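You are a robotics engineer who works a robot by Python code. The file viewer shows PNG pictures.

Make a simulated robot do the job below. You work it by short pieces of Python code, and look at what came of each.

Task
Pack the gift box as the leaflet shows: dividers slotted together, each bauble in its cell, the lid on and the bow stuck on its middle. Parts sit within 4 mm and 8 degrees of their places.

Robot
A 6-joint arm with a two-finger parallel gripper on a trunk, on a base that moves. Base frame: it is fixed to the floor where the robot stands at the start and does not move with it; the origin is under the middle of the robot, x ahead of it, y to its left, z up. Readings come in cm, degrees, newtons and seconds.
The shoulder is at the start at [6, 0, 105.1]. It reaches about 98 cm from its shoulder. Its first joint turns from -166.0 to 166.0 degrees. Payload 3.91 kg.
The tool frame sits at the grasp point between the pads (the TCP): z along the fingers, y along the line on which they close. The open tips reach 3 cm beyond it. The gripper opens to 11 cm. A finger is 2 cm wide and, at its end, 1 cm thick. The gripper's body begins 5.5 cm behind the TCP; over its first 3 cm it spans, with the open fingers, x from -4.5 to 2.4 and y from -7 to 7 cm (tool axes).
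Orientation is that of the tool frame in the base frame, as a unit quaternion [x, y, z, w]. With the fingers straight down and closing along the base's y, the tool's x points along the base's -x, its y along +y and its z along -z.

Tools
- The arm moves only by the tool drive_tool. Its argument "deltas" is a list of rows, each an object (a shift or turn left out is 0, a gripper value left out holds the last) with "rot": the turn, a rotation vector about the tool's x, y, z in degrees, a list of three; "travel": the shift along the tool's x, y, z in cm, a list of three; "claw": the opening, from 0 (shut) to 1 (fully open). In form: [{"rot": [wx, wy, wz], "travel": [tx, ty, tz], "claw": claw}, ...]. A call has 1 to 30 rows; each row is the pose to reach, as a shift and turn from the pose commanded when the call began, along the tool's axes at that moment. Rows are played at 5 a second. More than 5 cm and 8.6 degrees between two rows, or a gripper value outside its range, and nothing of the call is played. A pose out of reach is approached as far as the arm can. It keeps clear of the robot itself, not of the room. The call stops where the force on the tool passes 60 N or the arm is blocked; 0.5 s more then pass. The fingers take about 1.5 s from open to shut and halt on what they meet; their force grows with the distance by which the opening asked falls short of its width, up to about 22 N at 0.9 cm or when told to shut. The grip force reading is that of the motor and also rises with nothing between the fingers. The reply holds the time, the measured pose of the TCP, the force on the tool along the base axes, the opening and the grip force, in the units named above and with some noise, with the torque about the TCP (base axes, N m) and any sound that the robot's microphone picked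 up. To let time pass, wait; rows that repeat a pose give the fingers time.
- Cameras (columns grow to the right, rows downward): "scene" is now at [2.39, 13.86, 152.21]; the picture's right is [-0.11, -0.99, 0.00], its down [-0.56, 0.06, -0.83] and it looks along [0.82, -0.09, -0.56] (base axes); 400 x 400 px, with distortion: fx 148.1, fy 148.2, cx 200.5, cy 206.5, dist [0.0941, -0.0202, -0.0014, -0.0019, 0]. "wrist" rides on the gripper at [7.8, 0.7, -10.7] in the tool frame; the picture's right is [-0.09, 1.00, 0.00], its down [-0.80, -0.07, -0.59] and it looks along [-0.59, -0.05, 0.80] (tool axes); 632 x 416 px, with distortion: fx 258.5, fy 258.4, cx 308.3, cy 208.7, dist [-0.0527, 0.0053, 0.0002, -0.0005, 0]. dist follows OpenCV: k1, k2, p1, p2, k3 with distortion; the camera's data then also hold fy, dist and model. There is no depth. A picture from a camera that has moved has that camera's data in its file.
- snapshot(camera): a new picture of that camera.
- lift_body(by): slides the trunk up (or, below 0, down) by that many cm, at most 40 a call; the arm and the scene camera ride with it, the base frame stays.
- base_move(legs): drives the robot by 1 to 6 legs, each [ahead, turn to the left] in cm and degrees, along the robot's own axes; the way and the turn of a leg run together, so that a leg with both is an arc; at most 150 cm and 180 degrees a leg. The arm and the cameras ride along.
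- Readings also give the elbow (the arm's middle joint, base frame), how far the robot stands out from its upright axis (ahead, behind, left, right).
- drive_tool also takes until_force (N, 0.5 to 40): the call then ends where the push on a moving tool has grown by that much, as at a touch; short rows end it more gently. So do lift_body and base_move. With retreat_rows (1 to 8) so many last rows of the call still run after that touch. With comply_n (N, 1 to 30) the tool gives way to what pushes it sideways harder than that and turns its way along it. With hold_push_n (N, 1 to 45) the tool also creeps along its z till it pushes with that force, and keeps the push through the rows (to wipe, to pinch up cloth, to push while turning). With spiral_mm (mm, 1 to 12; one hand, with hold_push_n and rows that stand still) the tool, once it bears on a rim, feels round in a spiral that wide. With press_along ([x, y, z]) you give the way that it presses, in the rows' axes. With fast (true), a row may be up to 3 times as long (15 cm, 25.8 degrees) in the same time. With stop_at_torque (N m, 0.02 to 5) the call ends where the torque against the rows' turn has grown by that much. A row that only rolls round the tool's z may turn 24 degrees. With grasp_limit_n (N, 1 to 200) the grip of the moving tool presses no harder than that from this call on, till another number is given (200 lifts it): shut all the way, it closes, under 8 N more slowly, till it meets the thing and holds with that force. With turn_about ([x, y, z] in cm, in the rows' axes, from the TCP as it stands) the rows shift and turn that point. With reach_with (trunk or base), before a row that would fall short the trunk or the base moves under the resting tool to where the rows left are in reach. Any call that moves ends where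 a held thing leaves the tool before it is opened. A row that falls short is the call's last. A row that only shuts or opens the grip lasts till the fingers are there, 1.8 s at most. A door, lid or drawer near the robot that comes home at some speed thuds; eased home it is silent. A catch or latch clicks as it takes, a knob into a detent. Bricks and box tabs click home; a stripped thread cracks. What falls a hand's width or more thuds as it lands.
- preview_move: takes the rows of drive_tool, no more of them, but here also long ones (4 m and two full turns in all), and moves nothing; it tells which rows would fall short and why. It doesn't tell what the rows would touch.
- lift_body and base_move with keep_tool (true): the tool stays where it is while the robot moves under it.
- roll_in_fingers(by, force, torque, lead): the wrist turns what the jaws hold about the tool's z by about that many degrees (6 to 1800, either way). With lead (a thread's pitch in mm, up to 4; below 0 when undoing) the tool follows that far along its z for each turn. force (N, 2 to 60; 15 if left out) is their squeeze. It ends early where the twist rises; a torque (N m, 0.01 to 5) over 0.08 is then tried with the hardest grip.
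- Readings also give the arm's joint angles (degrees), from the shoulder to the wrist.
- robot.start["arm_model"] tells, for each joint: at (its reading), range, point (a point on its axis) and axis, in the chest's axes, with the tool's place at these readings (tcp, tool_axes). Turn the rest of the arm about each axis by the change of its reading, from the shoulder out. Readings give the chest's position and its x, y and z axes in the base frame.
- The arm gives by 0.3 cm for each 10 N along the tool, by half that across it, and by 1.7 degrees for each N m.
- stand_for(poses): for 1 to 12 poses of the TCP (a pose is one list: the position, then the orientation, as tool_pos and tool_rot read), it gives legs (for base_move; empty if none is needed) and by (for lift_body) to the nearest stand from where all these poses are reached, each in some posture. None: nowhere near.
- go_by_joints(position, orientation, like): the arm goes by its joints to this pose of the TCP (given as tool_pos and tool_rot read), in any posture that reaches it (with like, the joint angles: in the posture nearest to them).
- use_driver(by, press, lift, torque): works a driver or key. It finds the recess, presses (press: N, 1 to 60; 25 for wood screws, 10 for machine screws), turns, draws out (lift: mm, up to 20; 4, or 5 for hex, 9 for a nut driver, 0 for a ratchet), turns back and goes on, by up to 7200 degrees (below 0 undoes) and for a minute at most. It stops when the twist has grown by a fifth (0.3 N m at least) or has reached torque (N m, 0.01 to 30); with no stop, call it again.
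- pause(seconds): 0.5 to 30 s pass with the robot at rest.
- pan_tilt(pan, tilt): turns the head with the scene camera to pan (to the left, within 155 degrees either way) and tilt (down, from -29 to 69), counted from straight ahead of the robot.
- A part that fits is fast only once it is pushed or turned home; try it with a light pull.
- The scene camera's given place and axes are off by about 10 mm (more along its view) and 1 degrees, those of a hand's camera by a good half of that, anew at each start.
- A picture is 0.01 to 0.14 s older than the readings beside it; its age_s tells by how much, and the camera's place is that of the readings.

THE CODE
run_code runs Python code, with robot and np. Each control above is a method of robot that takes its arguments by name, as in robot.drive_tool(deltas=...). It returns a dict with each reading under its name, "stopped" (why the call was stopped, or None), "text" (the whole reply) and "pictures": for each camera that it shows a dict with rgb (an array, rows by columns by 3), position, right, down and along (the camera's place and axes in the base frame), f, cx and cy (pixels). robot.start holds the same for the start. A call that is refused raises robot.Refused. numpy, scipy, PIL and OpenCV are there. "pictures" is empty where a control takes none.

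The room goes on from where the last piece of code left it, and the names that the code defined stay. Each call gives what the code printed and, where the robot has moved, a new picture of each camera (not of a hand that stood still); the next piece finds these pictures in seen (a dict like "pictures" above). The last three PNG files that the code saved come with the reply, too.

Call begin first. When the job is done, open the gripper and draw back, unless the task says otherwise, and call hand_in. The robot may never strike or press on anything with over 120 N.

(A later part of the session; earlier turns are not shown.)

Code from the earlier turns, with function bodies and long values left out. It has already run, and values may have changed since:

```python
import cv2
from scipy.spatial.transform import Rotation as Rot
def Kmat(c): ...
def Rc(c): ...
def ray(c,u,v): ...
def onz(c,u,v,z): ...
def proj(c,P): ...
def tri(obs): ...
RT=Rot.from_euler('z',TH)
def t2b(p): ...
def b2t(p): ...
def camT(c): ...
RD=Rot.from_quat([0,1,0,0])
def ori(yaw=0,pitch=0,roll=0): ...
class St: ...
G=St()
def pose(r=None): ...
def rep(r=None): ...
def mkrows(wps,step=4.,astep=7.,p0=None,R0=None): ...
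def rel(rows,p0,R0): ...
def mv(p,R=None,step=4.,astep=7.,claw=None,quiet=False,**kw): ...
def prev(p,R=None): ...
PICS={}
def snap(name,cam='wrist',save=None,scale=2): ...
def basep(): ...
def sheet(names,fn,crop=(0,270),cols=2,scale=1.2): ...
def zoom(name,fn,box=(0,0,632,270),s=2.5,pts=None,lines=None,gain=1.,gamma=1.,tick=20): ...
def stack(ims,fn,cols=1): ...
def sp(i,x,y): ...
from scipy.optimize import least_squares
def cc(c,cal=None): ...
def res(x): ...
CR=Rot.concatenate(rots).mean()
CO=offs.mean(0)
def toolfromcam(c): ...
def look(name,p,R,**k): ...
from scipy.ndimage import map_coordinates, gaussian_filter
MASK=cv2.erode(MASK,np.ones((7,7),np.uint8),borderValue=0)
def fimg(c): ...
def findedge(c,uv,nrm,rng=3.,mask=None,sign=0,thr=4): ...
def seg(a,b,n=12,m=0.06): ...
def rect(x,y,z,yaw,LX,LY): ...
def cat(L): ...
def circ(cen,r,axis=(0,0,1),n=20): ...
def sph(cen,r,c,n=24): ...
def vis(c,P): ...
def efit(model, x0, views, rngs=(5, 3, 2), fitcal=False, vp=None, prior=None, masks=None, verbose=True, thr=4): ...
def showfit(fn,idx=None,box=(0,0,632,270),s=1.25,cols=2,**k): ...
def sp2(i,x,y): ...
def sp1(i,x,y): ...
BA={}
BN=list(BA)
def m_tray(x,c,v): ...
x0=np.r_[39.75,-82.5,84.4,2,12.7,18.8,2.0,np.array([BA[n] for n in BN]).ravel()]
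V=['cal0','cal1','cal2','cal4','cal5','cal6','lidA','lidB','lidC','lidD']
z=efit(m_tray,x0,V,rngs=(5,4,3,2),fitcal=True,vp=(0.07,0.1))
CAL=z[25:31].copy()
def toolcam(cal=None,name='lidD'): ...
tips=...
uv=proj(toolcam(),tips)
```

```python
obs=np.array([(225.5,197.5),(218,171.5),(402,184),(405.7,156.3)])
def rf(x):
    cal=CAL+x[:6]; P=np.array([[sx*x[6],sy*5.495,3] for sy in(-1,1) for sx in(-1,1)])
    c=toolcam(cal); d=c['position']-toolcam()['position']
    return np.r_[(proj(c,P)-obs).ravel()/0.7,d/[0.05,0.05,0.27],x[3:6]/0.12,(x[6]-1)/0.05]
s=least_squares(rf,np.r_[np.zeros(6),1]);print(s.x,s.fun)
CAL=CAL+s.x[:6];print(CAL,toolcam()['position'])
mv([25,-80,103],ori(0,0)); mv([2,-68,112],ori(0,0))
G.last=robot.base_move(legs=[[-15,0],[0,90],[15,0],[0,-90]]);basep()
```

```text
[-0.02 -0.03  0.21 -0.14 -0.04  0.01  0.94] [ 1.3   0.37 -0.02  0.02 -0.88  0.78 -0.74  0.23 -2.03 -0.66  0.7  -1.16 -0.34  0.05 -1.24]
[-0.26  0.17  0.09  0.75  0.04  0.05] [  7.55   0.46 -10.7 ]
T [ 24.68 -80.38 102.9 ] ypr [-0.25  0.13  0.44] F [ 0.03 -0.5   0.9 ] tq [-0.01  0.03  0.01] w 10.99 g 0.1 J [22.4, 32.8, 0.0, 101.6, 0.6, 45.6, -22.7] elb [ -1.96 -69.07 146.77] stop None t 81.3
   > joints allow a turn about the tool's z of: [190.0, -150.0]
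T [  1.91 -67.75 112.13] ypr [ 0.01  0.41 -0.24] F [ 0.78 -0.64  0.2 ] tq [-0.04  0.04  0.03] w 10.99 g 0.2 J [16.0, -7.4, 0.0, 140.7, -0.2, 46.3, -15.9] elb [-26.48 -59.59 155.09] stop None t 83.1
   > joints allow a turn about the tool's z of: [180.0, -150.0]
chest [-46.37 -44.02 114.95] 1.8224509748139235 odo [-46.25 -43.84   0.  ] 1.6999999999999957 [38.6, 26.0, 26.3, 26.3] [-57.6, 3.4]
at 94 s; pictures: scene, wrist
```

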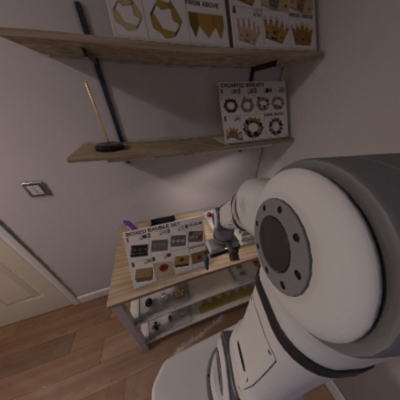

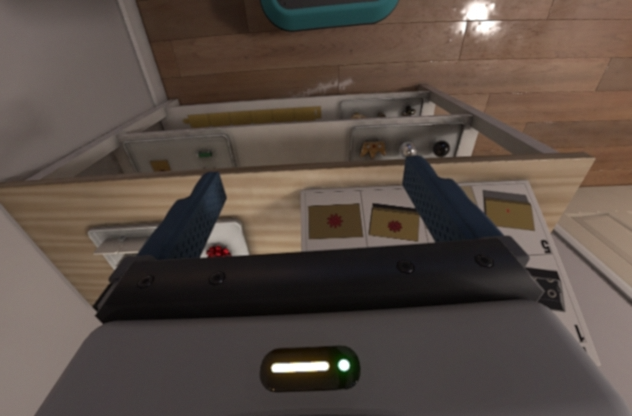

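```python
c=cc(snap('base2')); print(onz(c,320,168,82),onz(c,594,158,82),onz(c,30,181,82))
G.last=robot.base_move(legs=[[0,-1.8],[16.5,0]]);basep()
G.last=robot.lift_body(by=3);basep()
mv([10,-72,112],ori(0,0)); mv([24,-74,103],ori(0,0)); mv([40,-68,100],ori(0,0))
prev([45,-32,87],ori(0,0))
```

```text
[ -0.12 -50.13  82.  ] [ 0.05 -0.76 82.  ] [  -0.91 -105.77   82.  ]
chest [-29.94 -44.23 115.02] 0.10436962013891425 odo [-30.16 -44.43   0.  ] 0.10000000000000142 [38.7, 26.0, 26.3, 26.3] [-57.6, 3.4]
chest [-30.21 -44.44 117.92] 0.1091359268110468 odo [-30.17 -44.43   0.  ] 0.10000000000000142 [38.6, 26.0, 26.3, 26.3] [-60.6, 0.4]
T [ 10.   -72.05 111.82] ypr [ 0.01 -0.08  0.14] F [-0.28  1.03 -0.1 ] tq [ 0.02  0.02 -0.01] w 10.99 g 0.0 J [39.2, 16.1, 0.0, 117.8, 0.0, 46.3, -39.2] elb [-12.37 -53.8  155.65] stop None t 98.7
   > joints allow a turn about the tool's z of: [210.0, -130.0]
T [ 24.04 -74.12 103.07] ypr [ 0.12 -0.29 -0.15] F [-0.64 -0.06  0.3 ] tq [ 0.04 -0.01 -0.05] w 10.99 g 0.1 J [31.8, 38.1, 0.0, 96.7, -0.2, 45.4, -31.7] elb [ -0.54 -58.91 147.11] stop None t 100.1
   > joints allow a turn about the tool's z of: [200.0, -140.0]
T [ 39.95 -67.97 100.15] ypr [-0.36  0.07  0.22] F [-0.44  0.05  0.4 ] tq [ 0.02 -0.02  0.03] w 10.99 g 0.1 J [20.5, 55.6, 0.0, 67.1, 0.2, 57.3, -20.1] elb [  9.11 -56.49 137.3 ] stop None t 101.7
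   > joints allow a turn about the tool's z of: [190.0, -150.0]
every row is in reach
at 102 s; pictures: scene, wrist
```

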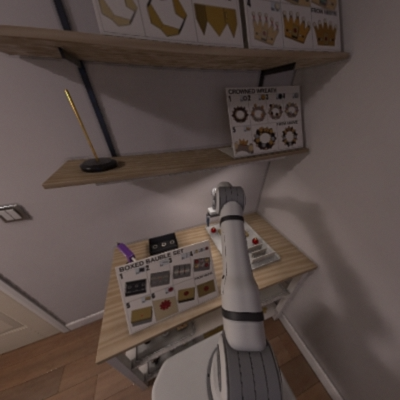

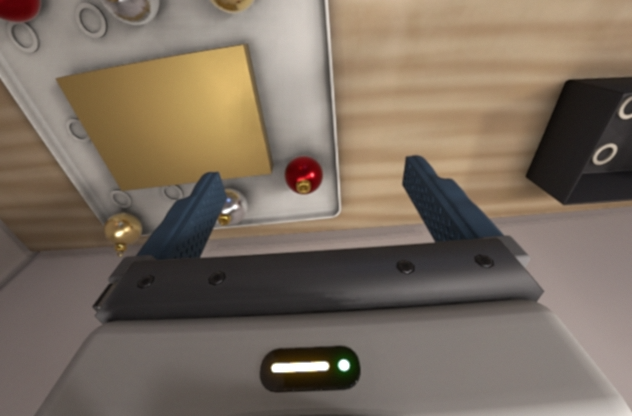

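```python
look('boxA',[42,-33,98],ori(0,0))
look('boxB',[47,-32,94],ori(0,0))
look('boxC',[45,-32,95],ori(45,0))
look('boxD',[45,-33,95],ori(90,0))
look('boxE',[44,-40,97],ori(90,0))
zoom('boxB','b.png',(100,0,540,260),3,gamma=.55)
stack([zoom(n,None,(60,0,580,260),1.6,gamma=.6) for n in['boxA','boxC','boxD','boxE']],'a.png',2)
```

```text
T [ 41.79 -33.04  98.  ] ypr [ 0.12  0.08 -0.14] F [ 0.03 -0.86  0.7 ] tq [-0.02  0.01 -0.01] w 10.99 g 0.1 J [-9.7, 55.1, 0.0, 71.7, -0.3, 53.1, 9.9] elb [ 10.19 -38.33 137.57] stop None t 103.9
   > joints allow a turn about the tool's z of: [160.0, -180.0]
T [ 47.01 -31.98  93.65] ypr [ 0.12 -0.32 -0.26] F [ 1.11 -0.86 -0.9 ] tq [-0.01  0.01  0.03] w 10.99 g 0.1 J [-9.9, 67.4, 0.0, 53.2, -0.2, 59.8, 9.9] elb [ 13.67 -37.57 129.57] stop None t 105.5
   > joints allow a turn about the tool's z of: [160.0, -180.0]
T [ 45.17 -32.02  95.17] ypr [45.2   0.31  0.19] F [-1.14 -0.08 -0.1 ] tq [-0.    0.04 -0.02] w 10.99 g 0.1 J [-9.9, 62.6, 0.0, 60.7, 0.3, 56.6, -35.4] elb [ 12.34 -38.   132.98] stop None t 108.2
   > joints allow a turn about the tool's z of: [200.0, -130.0]
T [ 44.95 -32.82  95.13] ypr [89.94 -0.16  0.3 ] F [ 0.03 -0.5  -0.1 ] tq [-0.02  0.02  0.04] w 10.99 g 0.0 J [-9.4, 62.4, 0.0, 61.3, -0.2, 56.6, -80.4] elb [ 12.6  -38.29 133.04] stop None t 110.9
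   > joints allow a turn about the tool's z of: [250.0, -90.0]
T [ 44.02 -40.15  97.01] ypr [89.84  0.01 -0.26] F [ 0.67 -0.8  -0.1 ] tq [ 0.02 -0.02 -0.06] w 10.99 g 0.0 J [-3.5, 57.7, 0.0, 67.9, 0.0, 54.1, -86.3] elb [ 11.87 -42.   136.17] stop None t 112.6
   > joints allow a turn about the tool's z of: [250.0, -80.0]
at 113 s; pictures: scene, wrist, b.png, a.png
```

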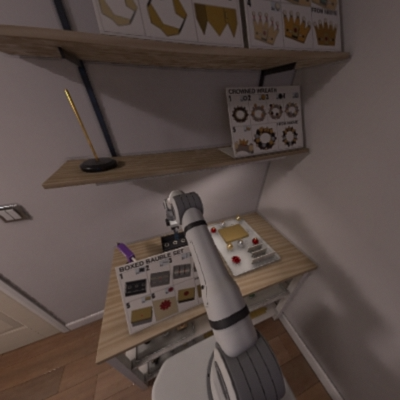

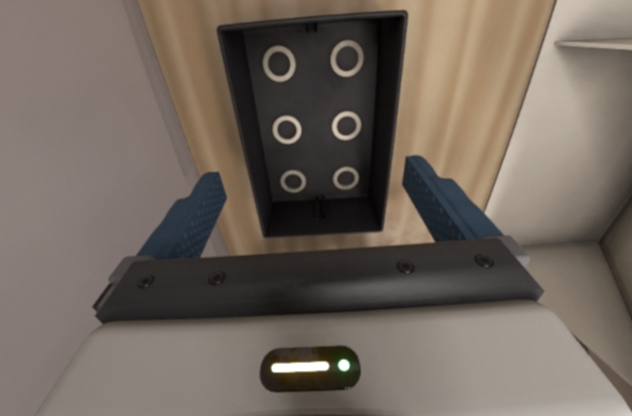

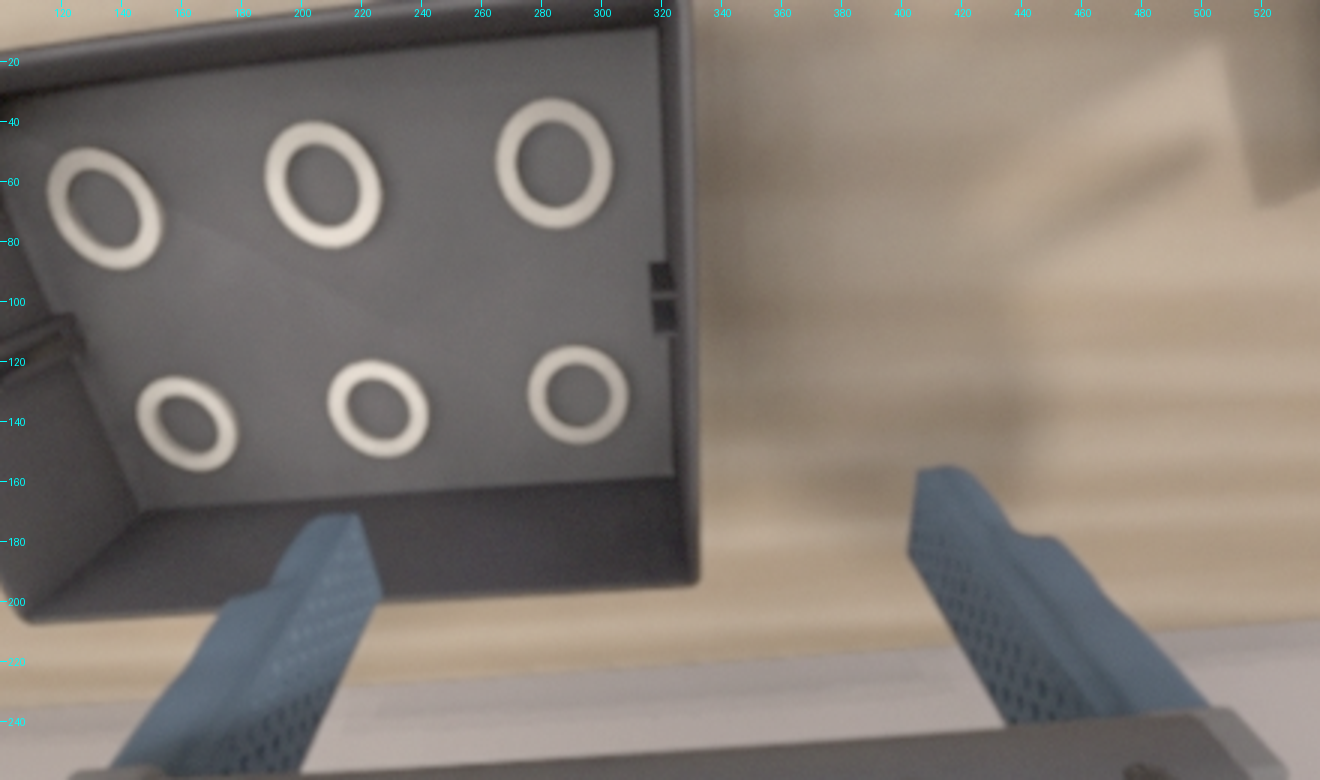

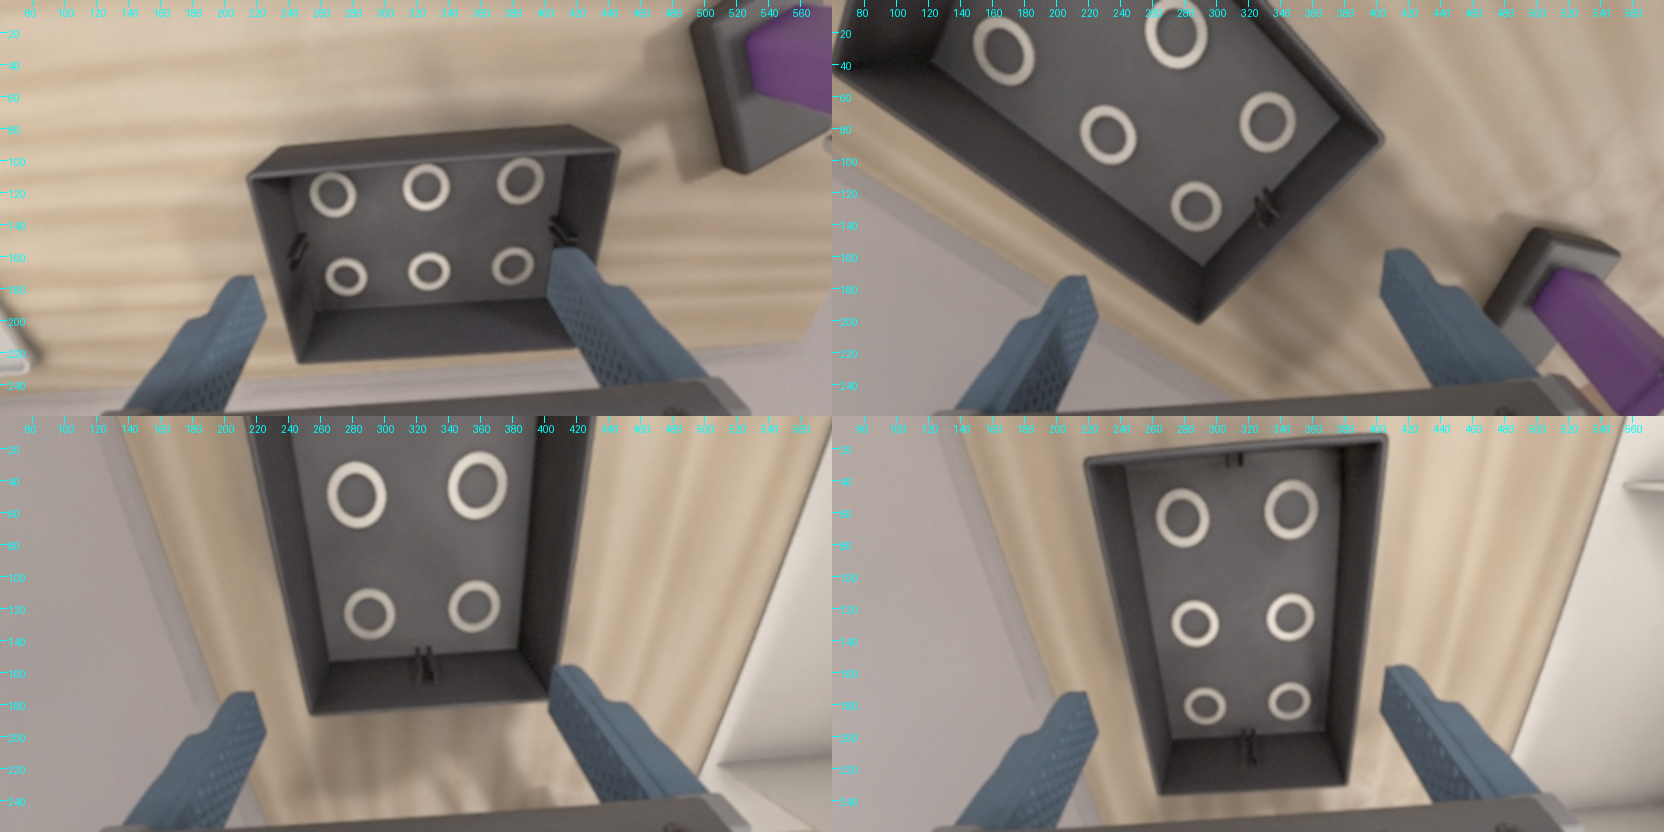

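```python
A,B,C,D,E=[cc('box'+k) for k in 'ABCDE']
print(tri([(A,214,110),(E,406,10)]),tri([(A,446,91),(C,405,86),(E,383,230)]),tri([(A,246,227),(B,108,208),(E,217,26)]),tri([(B,332,194),(C,289,201),(D,253,186),(E,263,237)]))
print(tri([(A,267,121),(B,134,69),(E,347,58)]),tri([(A,380,166),(B,292,131),(C,287,128),(D,290,124),(E,293,181)]))
def boxpts(x,p): return np.array([x[0],x[1],0])+Rot.from_euler('z',x[2],degrees=True).apply(p)
def m_box(x,c,v):
    X,Y,yaw,zt,LX,LY,zr,px,py,ro,ri=x[:11]
    Cn=rect(X,Y,zt,yaw,LX,LY);L=[];sg=[]
    for i in range(4):
        a,b=Cn[i],Cn[(i+1)%4];n=(a+b)/2-[X,Y,zt]
        L.append(seg(a,b,16));sg+=[0 if n@(c['position']-a)<0 else 9]*16
    for i in(-.5,.5):
        for j in(-1,0,1):
            p=boxpts(x,[i*px,j*py,zr]);L.append(circ(p,ro,n=12));sg+=[0]*12;L.append(circ(p,ri,n=12));sg+=[0]*12
    return (*cat(L),np.array(sg))
```

```text
(array([ 38.34, -45.12,  83.84]), array([3.6, 3.6])) (array([ 37.95, -27.48,  88.03]), array([4.65, 2.63, 2.11])) (array([ 49.13, -44.79,  89.71]), array([4.88, 1.8 , 3.36])) (array([ 49.69, -30.62,  88.32]), array([0.03, 0.06, 0.06, 0.06]))
(array([ 40.93, -41.95,  84.25]), array([4.91, 1.91, 3.26])) (array([ 46.42, -32.21,  84.05]), array([6.04, 1.23, 1.56, 1.62, 1.8 ]))
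at 113 s; pictures: none, as the robot has not moved
```

```python
print('A',[onz(A,*uv,88.3) for uv in[(214,110),(446,91),(246,227)]],'gun base',onz(A,526,108,83))
print('B',[onz(B,*uv,88.3) for uv in[(108,208),(332,194)]])
print('C gun base',onz(C,500,142,83),onz(C,552,158,83),onz(C,468,192,83))
print('E',[onz(E,*uv,88.3) for uv in[(406,10),(383,230),(217,26),(263,237)]])
print('rings E',[onz(E,*uv,82.5) for uv in[(347,58),(279,63),(346,125),(287,129),(346,178),(293,181)]])
snap('sc3','scene')
stack([zoom('sc2',None,(60,200,280,320),5),zoom('sc3',None,(90,200,310,320),5)],'a.png')
print(G.last['text'])
```

```text
A [array([ 39.08, -40.22,  88.3 ]), array([ 39.15, -22.52,  88.3 ]), array([ 50.91, -40.38,  88.3 ])] gun base [ 42.48 -11.4   83.  ]
B [array([ 49.48, -48.34,  88.3 ]), array([ 49.68, -30.62,  88.3 ])]
C gun base [ 34.52 -17.51  83.  ] [ 31.68 -11.72  83.  ] [ 39.55 -14.78  83.  ]
E [array([ 37.58, -47.99,  88.3 ]), array([ 37.74, -30.38,  88.3 ]), array([ 49.3 , -48.18,  88.3 ]), array([ 49.72, -30.52,  88.3 ])]
rings E [array([ 40.51, -45.04,  82.5 ]), array([ 46.38, -45.17,  82.5 ]), array([ 40.66, -39.2 ,  82.5 ]), array([ 46.47, -39.31,  82.5 ]), array([ 40.7 , -33.27,  82.5 ]), array([ 46.6 , -33.41,  82.5 ])]
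clock: 113.4
tool_pos: [99.12, -7.69, 97.02]
tool_rot: [0.881, -0.474, 0.001, -0.002]
contact_force: [0.5, -0.6, 0.2]
mean force: [0.21, 0.05, -0.04]
ft_torque: [0.01, -0.01, 0.0]
width: 10.99
grip_force: 0.0
joint angles: [-3.5, 57.8, 0.0, 67.8, 0.0, 54.1, -86.3]
elbow: [73.28, -26.95, 135.77]
trunk travel left (down, up): [-60.6, 0.4]
robot x, y, heading: [39.67, -52.3, 33.7]
stands out: [81.1, 26.0, 26.3, 26.3]
chest position: [39.67, -52.3, 117.92]
chest axes: [[0.8319, 0.555, -0.0003], [-0.555, 0.8319, 0.0], [0.0002, 0.0002, 1.0]]
head pan, tilt: [-20.0, 35.1]
at 113 s; pictures: a.png
```

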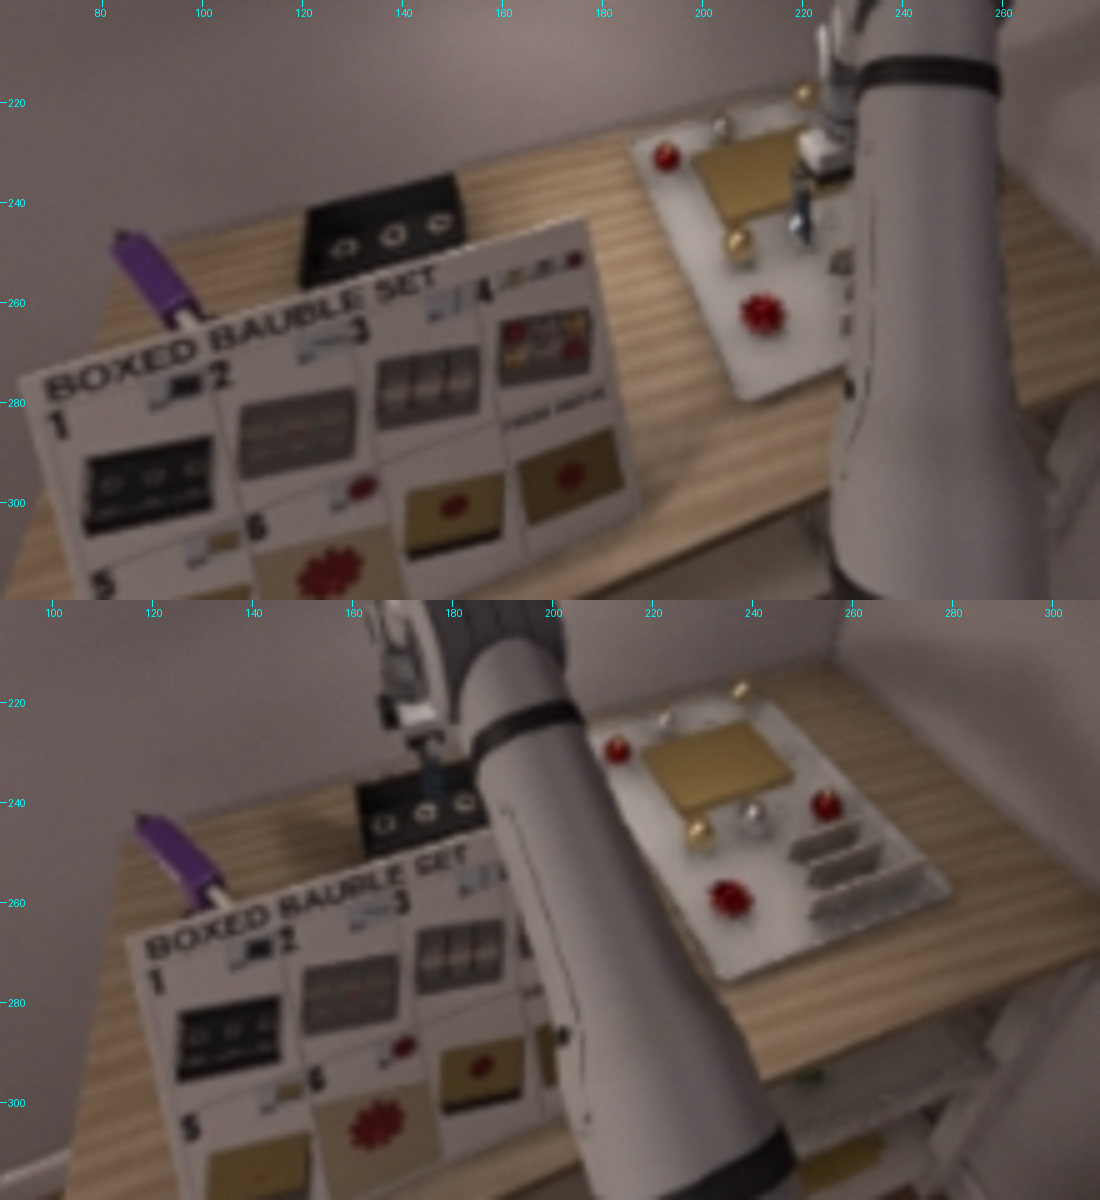

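```python
x0=np.array([43.55,-39.25,-0.8,88.3,11.9,17.7,82.5,5.85,5.85,1.5,1.0])
z=efit(m_box,x0,['boxB','boxC','boxD','boxE'],vp=(0.07,0.1),rngs=(4,2,2))
BOX=z[:11].copy();print(z[11:].reshape(-1,6))
stack([zoom('boxD',None,(300,130,350,180),12,gamma=.5,tick=5),zoom('boxB',None,(295,75,345,125),12,gamma=.5,tick=5),zoom('boxE',None,(290,0,340,50),12,gamma=.5,tick=5),zoom('boxB',None,(85,90,135,140),12,gamma=.5,tick=5)],'b.png',2)
showfit('a.png',box=(60,0,580,260),s=1.6,gamma=.6)
```

```text
n 680 median px 0.09 x [ 43.66 -39.27  -1.06  88.39  11.94  17.74  82.74   5.82   5.81   1.4    0.95] sd [0.04 0.04 0.06 0.11 0.07 0.11 0.15 0.04 0.04 0.01 0.01]
[[-0.   -0.    0.04 -0.08  0.05  0.05]
 [ 0.02 -0.03  0.    0.02  0.    0.02]
 [ 0.02  0.01 -0.02  0.02  0.   -0.02]
 [-0.03  0.03 -0.02  0.01 -0.06 -0.05]]
at 113 s; pictures: b.png, a.png
```

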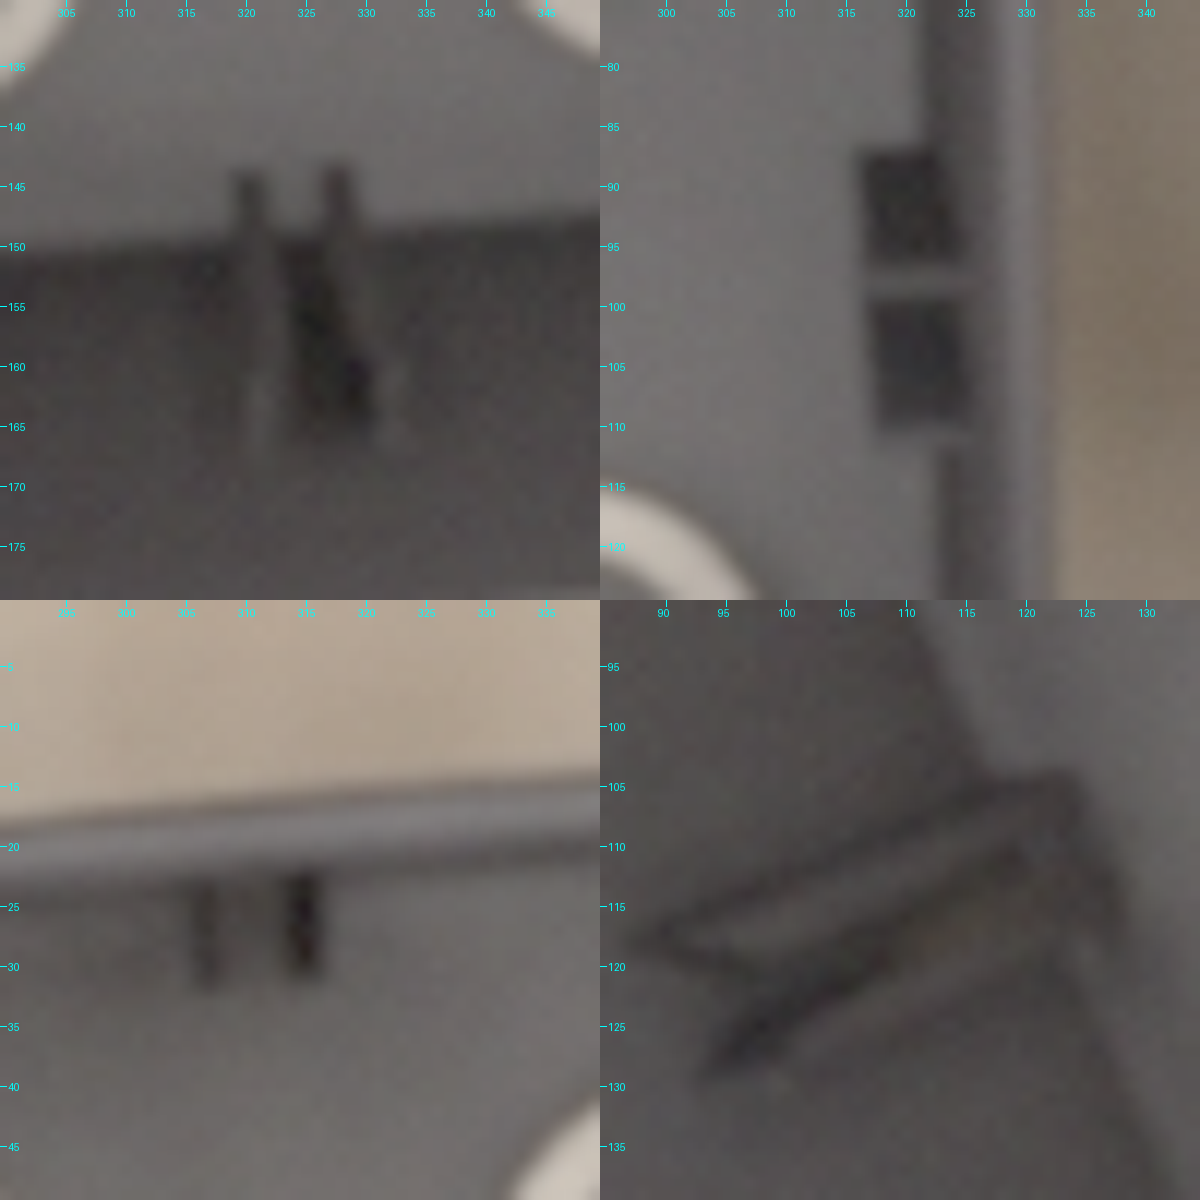

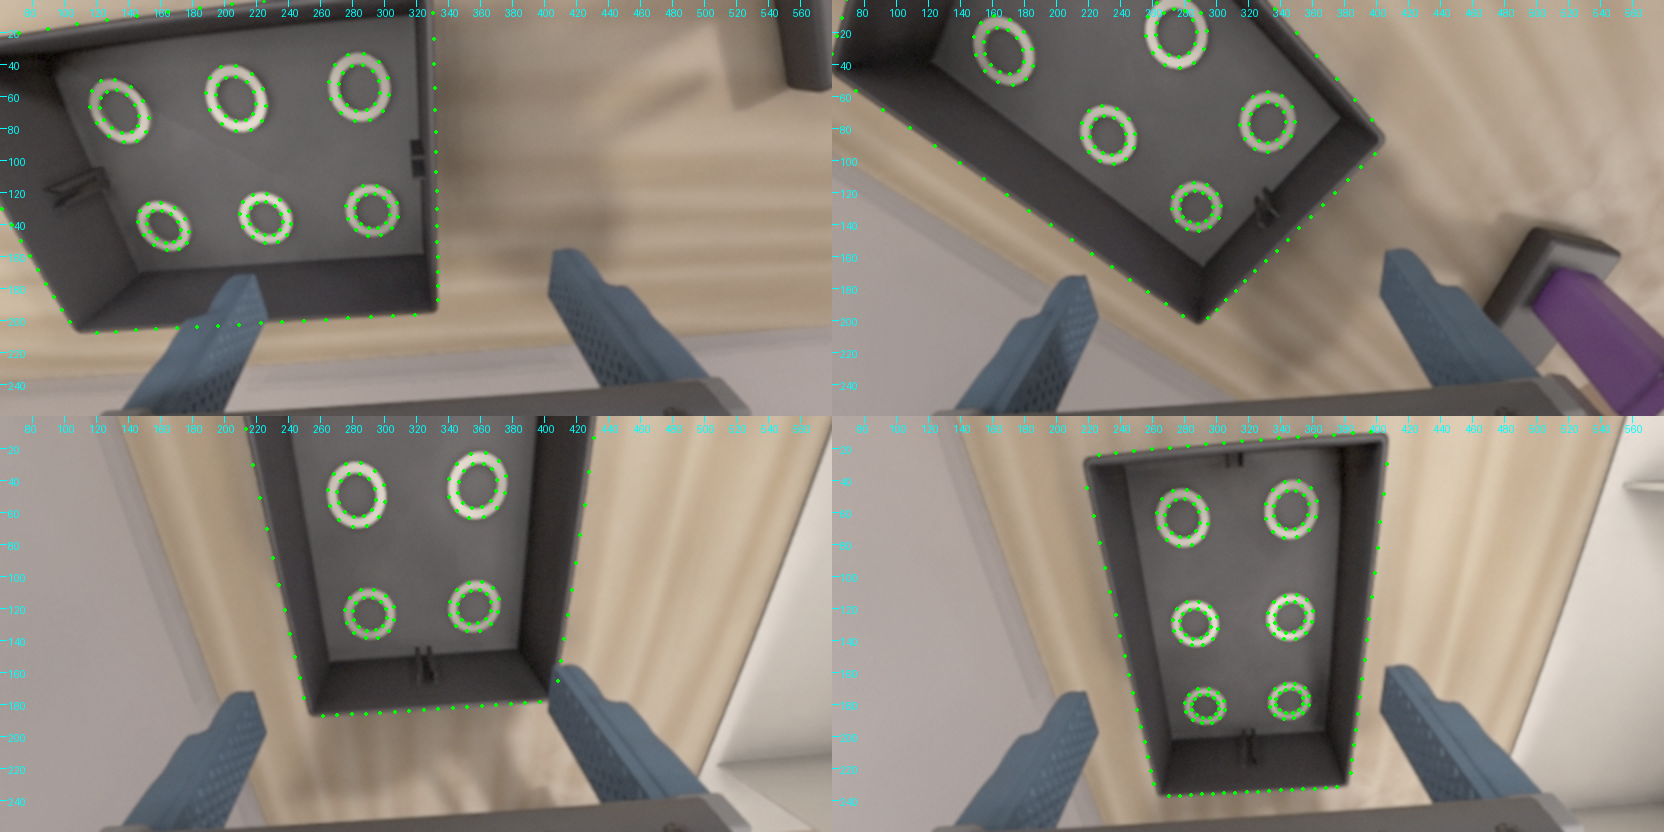

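```python
mv([40,-66,99],ori(90,0),quiet=True)
look('dvA',[16,-90,96],ori(90,0))
look('dvB',[22,-88,94],ori(45,0))
look('dvC',[17,-88,93],ori(0,0))
look('dvD',[13,-88,93],ori(0,0))
stack([zoom(n,None,(60,0,580,260),1.6,gamma=1) for n in['dvA','dvB','dvC','dvD']],'a.png',2)
zoom('dvD','b.png',(140,40,480,240),4)
```

```text
T [ 15.76 -90.2   95.78] ypr [89.94  0.2   0.11] F [-0.39  0.14 -0.3 ] tq [-0.04  0.01  0.02] w 10.99 g 0.0 J [49.1, 49.7, 0.0, 87.6, 0.1, 42.9, -139.1] elb [ -2.32 -69.4  140.69] stop None t 117.6
   > joints allow a turn about the tool's z of: [310.0, -30.0]
T [ 22.12 -87.79  94.25] ypr [45.28 -0.41  0.04] F [-0.31  0.08  0.7 ] tq [ 0.02 -0.02 -0.04] w 10.99 g 0.1 J [43.2, 53.9, 0.0, 81.3, -0.5, 44.8, -88.1] elb [  1.46 -67.97 138.41] stop None t 120.2
   > joints allow a turn about the tool's z of: [260.0, -80.0]
T [ 16.94 -87.97  93.02] ypr [0.01 0.36 0.01] F [ 0.28 -0.67 -0.3 ] tq [-0.03 -0.01  0.06] w 10.99 g 0.1 J [47.0, 51.3, 0.0, 89.7, 0.4, 38.7, -47.0] elb [ -1.06 -68.7  139.87] stop None t 122.7
   > joints allow a turn about the tool's z of: [220.0, -120.0]
T [ 13.17 -87.9   92.81] ypr [-0.25 -0.08  0.14] F [-0.5  -0.03 -0.8 ] tq [-0.03  0.02  0.01] w 10.99 g 0.1 J [49.6, 49.0, 0.0, 95.3, 0.1, 35.8, -49.2] elb [ -3.02 -68.91 141.2 ] stop None t 124.2
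   > joints allow a turn about the tool's z of: [220.0, -120.0]
at 125 s; pictures: scene, wrist, a.png, b.png
```

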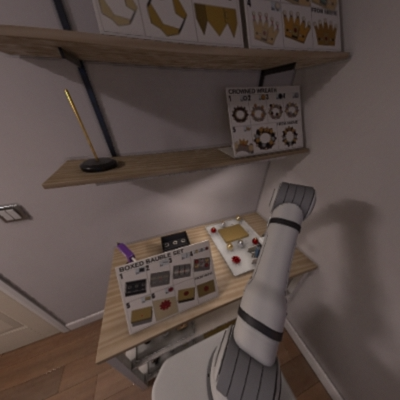

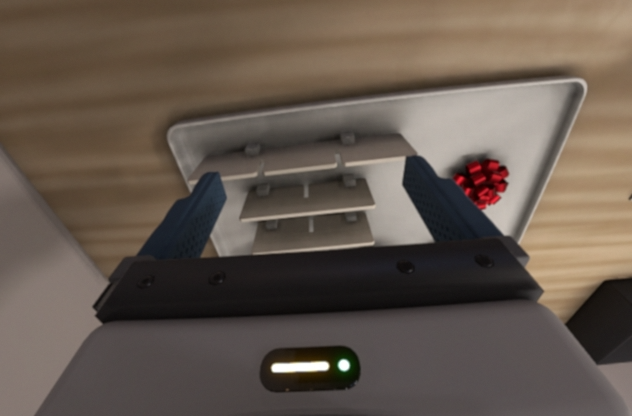

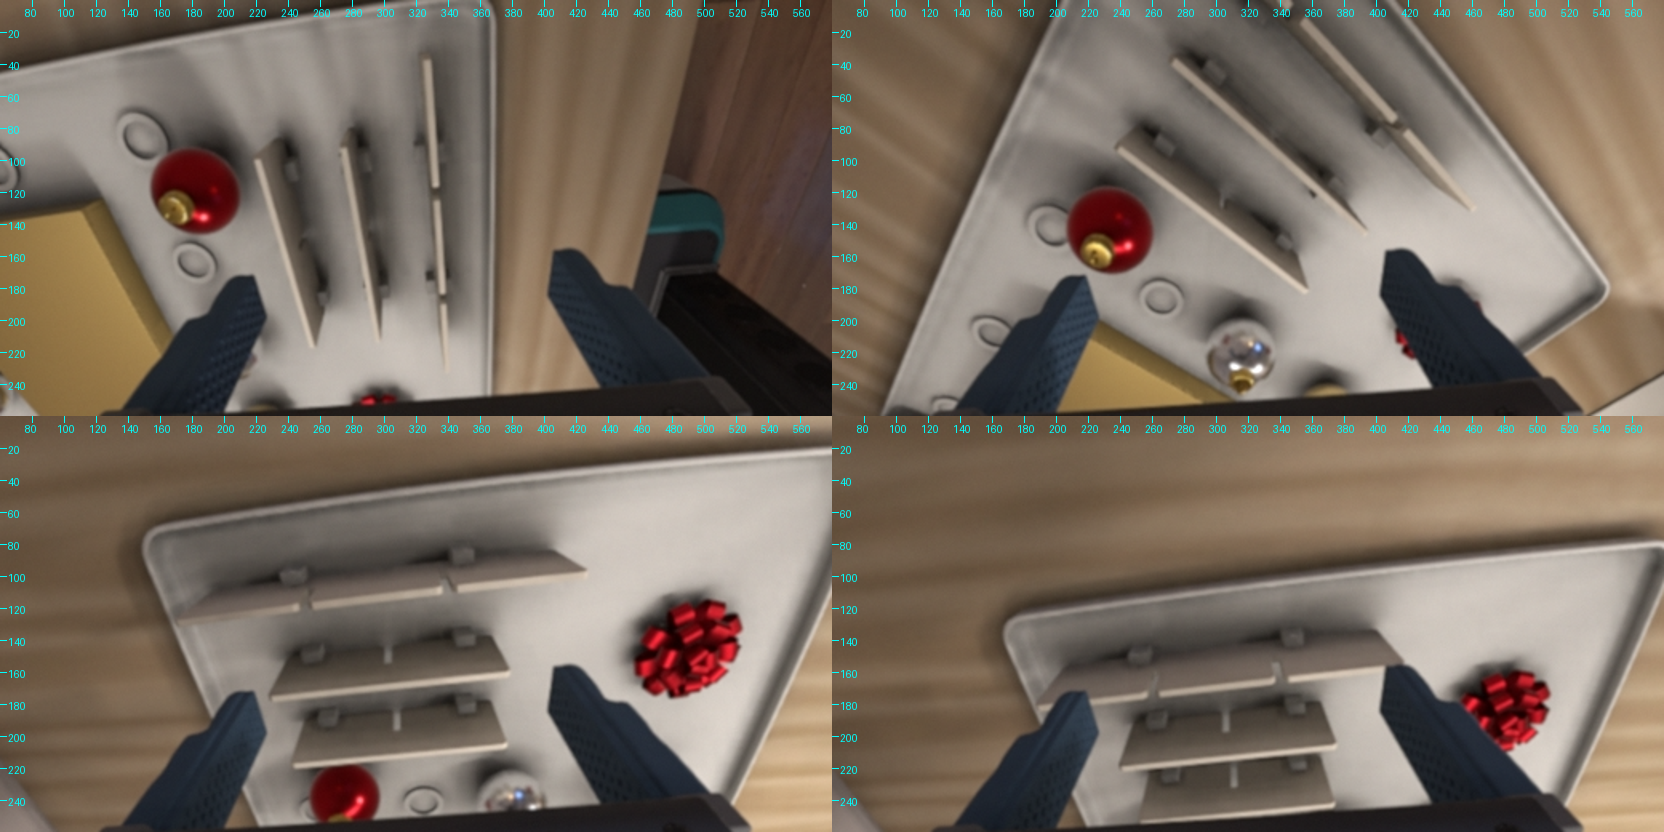

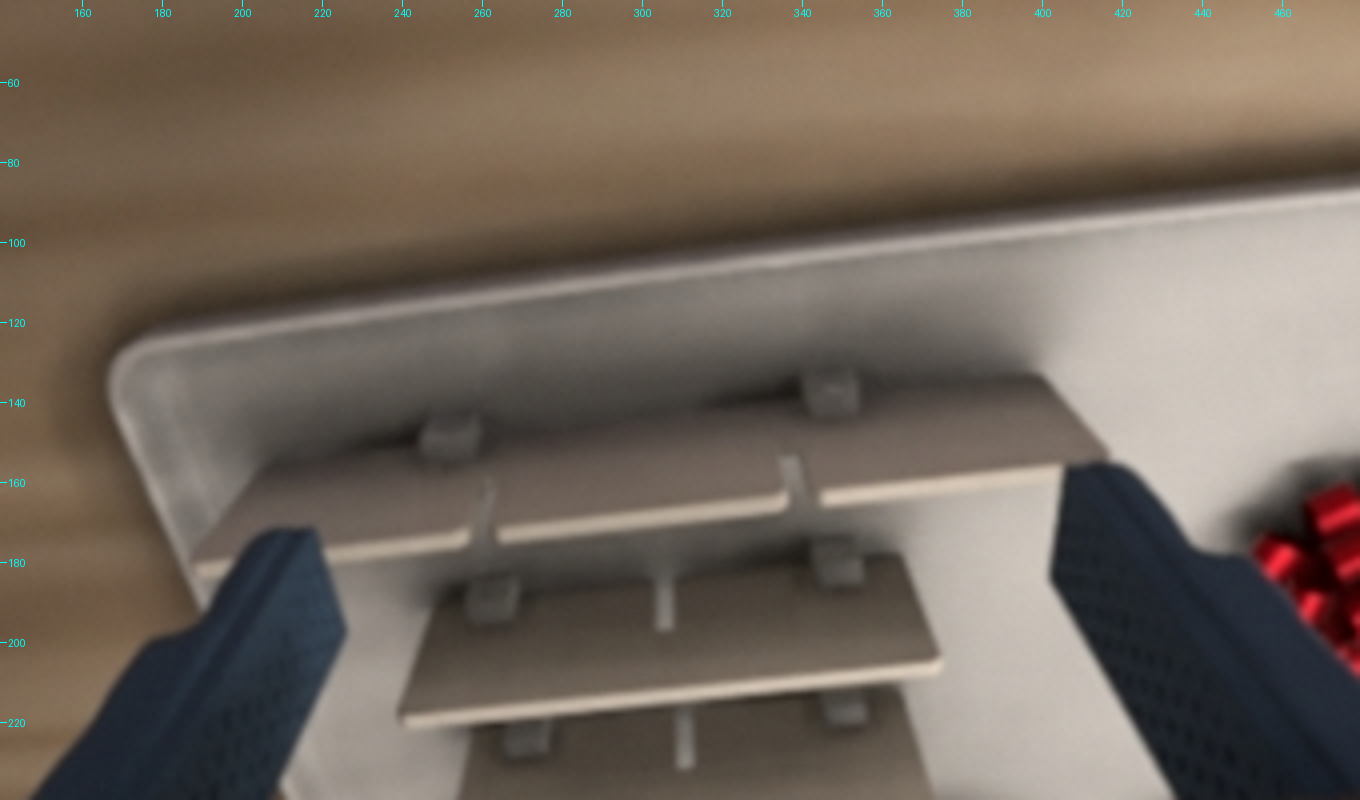

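```python
def plate(cx,cy,yaw,L,zt,t,H,c,ends=True,bottom=False,nn=14):
    R=Rot.from_euler('z',yaw,degrees=True);o=np.array([cx,cy,zt]);f=lambda a,b,h:o+R.apply([a,b,h])
    q=R.inv().apply(c['position']-o); s=np.sign(q[0]); Ls=[];sg=[]
    for a in(-1,1): Ls.append(seg(f(a*t/2,-L/2,0),f(a*t/2,L/2,0),nn)); sg+=[0]*nn
    for b in(-1,1):
        a=s if b*q[1]<L/2 else -s
        Ls.append(seg(f(a*t/2,b*L/2,0),f(a*t/2,b*L/2,-H),6,.15)); sg+=[0 if abs(q[0])>3 else 9]*6
    Ls.append(seg(f(s*t/2,-L/2,-H),f(s*t/2,L/2,-H),nn)); sg+=[0 if (bottom and abs(q[0])>4) else 9]*nn
    return Ls,sg
def m_div(x,c,v):
    L=[];sg=[]
    for i in range(3):
        a,b=plate(*x[3*i:3*i+3],x[9] if i==0 else x[10],x[11],x[12],x[13],c,bottom=v in('dvC','dvD'));L+=a;sg+=b
    return (*cat(L),np.array(sg))
x0=np.array([14.05,-88.8,2,17.95,-88.55,2,21.95,-88.45,2,17.1,11.1,86.8,0.25,4.4])
z=efit(m_div,x0,['dvA','dvB','dvC','dvD'],vp=(0.07,0.1),rngs=(3,2,1.5,1.5))
DIV=z[:14].copy();print(z[14:].reshape(-1,6))
showfit('a.png',box=(160,0,480,260),s=2.6)
```

```text
n 412 median px 0.09 x [ 14.01 -88.84   1.53  17.99 -88.72   1.5   21.97 -88.62   1.46  17.03  11.16  86.75   0.32   4.51] sd [0.04 0.05 0.08 0.06 0.05 0.11 0.08 0.05 0.11 0.12 0.07 0.12 0.01 0.04]
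[[ 0.02 -0.04 -0.06  0.04  0.04 -0.02]
 [ 0.02 -0.05  0.05  0.02  0.03  0.01]
 [ 0.    0.01 -0.04 -0.01  0.01  0.02]
 [ 0.06  0.06  0.03  0.    0.04  0.04]]
at 125 s; pictures: a.png
```

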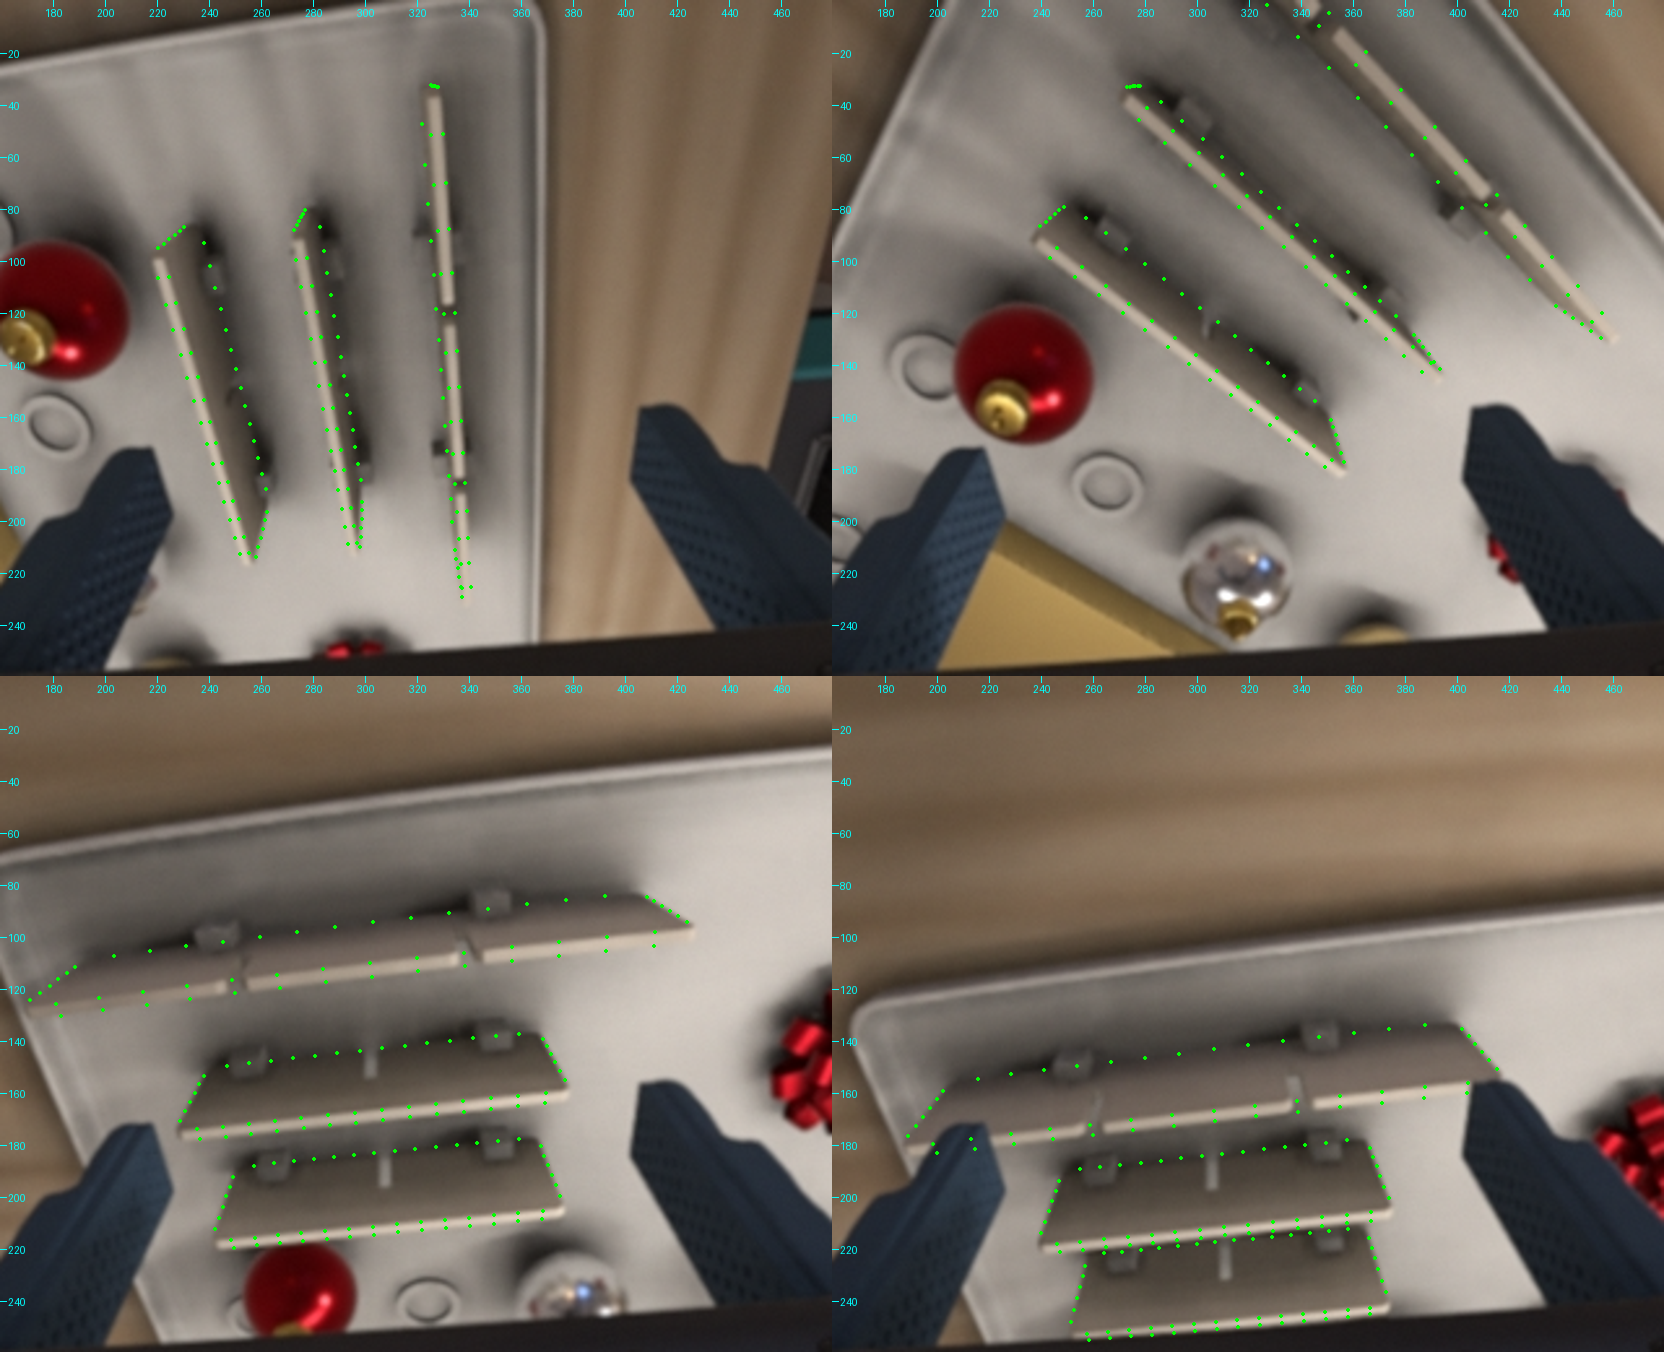

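```python
def est(name='tmp',wait=0.5):
    if wait: G.last=robot.pause(seconds=wait)
    c=snap(name); p1,R1=pose(); p2,R2=toolfromcam(c)
    return 0.35*p1+0.65*p2, Rot.concatenate([R1,R2]).mean()
def ypr(R):
    e=(R*RD.inv()).as_euler('ZYX',degrees=True); return np.array([e[0],-e[1],e[2]])
def step(dp,dR=None,R0=None,n=None,claw=None,ms=1.,**kw):
    # relative move in T axes from the commanded pose
    R0=R0 or pose()[1]; dp=np.array(dp,float); rv=np.zeros(3) if dR is None else np.array(dR,float)
    n=n or int(max(1,np.ceil(np.linalg.norm(dp)/ms),np.ceil(np.linalg.norm(rv)/5)))
    d=[dict(travel=[float(a) for a in R0.inv().apply(dp*i/n)],rot=[float(a) for a in R0.inv().apply(rv*i/n)]) for i in range(1,n+1)]
    if claw is not None:
        for x in d: x['claw']=claw
    G.last=robot.drive_tool(deltas=d,**kw); return G.last
def fine(p,R,it=2,tol=0.05,name='tmp',quiet=False):
    p=np.array(p,float)
    for i in range(it+1):
        q,S=est(name); e=p-q; er=np.degrees((R*S.inv()).as_rotvec())
        if i==it or (np.abs(e).max()<tol and np.abs(er).max()<0.2): break
        step(e,er,S)
    if not quiet: print('fine err',e,er)
    return q,S
def grip(w,**kw):
    G.last=robot.drive_tool(deltas=[dict(claw=float(np.clip(w/11,0,1)))],**kw); return G.last
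def force(t=0.8):
    G.last=robot.pause(seconds=t)
    for l in G.last['text'].split('\n'):
        if l.startswith('mean force'): return RT.inv().apply(eval(l.split(':')[1]))
mv([5,-85,92],ori(0,0),claw=0.25); mv([5,-85,86],ori(0,0)); print(est()[0],force())
step([0,0,-1.6],ms=0.1,until_force=2.5);rep(); print(force(),est()[0])
step([0,0,-0.1]); print(force(),est()[0])
step([0,0,2]); print(force(),est()[0])
```

```text
T [  5.06 -85.04  92.34] ypr [0.01 0.03 0.11] F [1.19 0.17 0.1 ] tq [-0.03  0.01  0.01] w 2.75 g 0.1 J [54.6, 43.5, 0.0, 110.2, 0.1, 26.4, -54.5] elb [ -6.51 -68.97 144.59] stop None t 126.3
   > joints allow a turn about the tool's z of: [220.0, -120.0]
T [  5.04 -85.12  85.78] ypr [-0.14  0.01 -0.36] F [-0.42  0.28  0.1 ] tq [ 0.02  0.01 -0.01] w 2.75 g 0.1 J [54.6, 51.6, 0.0, 108.3, -0.3, 19.8, -54.1] elb [ -4.3  -71.71 139.86] stop None t 127.2
   > joints allow a turn about the tool's z of: [220.0, -120.0]
[  5.02 -85.21  85.91] [ 0.11 -0.22 -0.11]
T [  4.84 -85.06  85.03] ypr [-0.14  0.08 -0.14] F [1.11 0.22 0.8 ] tq [ 0.04 -0.01  0.04] w 2.75 g 0.0 J [54.8, 52.6, 0.0, 108.1, -0.3, 19.1, -54.4] elb [ -4.54 -72.02 139.41] stop stopped in row 11: the force on the tool changed by as much as was asked; the commanded pose now lies on the row's line, as far along as the tool got t 131.2
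   > joints allow a turn about the tool's z of: [220.0, -120.0]
   > stopped in row 11: the force on the tool changed by as much as was asked; the commanded pose now lies on the row's line, as far along as the tool got
[ 0.08 -0.06  0.48] [  4.8  -85.14  85.04]
[-1.41 -2.04  2.98] [  4.8  -85.12  85.04]
[0.07 0.24 0.01] [  4.85 -85.12  87.  ]
at 136 s; pictures: scene, wrist
```

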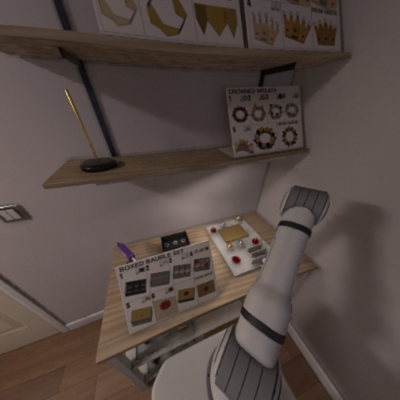

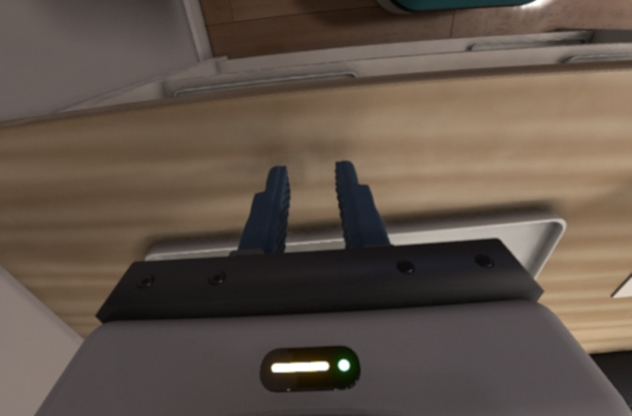

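```python
grip(2.3)
mv([8,-87,93],ori(0,0),quiet=True)
Rg=ori(91.5,0); pg=np.array([14.01,-88.84,87.75])+Rot.from_euler('z',1.5,degrees=True).apply([0,-1.5,0])
mv(pg+[0,0,3.5],Rg); fine(pg+[0,0,3],Rg)
step([0,0,-3],ms=0.5,until_force=3);rep()
fine(pg,Rg,name='g0')
zoom('g0','a.png',(200,0,440,260),4)
```

```text
T [ 14.13 -90.34  91.08] ypr [91.47  0.2   0.36] F [-0.58 -0.33  0.2 ] tq [-0.03 -0.01  0.01] w 2.3 g 0.0 J [50.3, 53.4, 0.0, 89.2, -0.3, 37.8, -141.6] elb [ -1.96 -70.86 138.6 ] stop None t 141.1
   > joints allow a turn about the tool's z of: [310.0, -30.0]
fine err [ 0.    0.19 -0.05] [ 0.01  0.07 -0.1 ]
T [ 14.01 -90.49  87.75] ypr [91.63 -0.    0.  ] F [ 0.28  0.06 -0.9 ] tq [ 0.02  0.01 -0.01] w 2.3 g 0.0 J [50.6, 56.9, 0.0, 88.3, 0.1, 34.7, -142.2] elb [ -1.64 -71.73 136.49] stop None t 145.3
   > joints allow a turn about the tool's z of: [310.0, -30.0]
fine err [-0.13 -0.06 -0.12] [-0.12  0.16 -0.04]
at 148 s; pictures: scene, wrist, a.png
```

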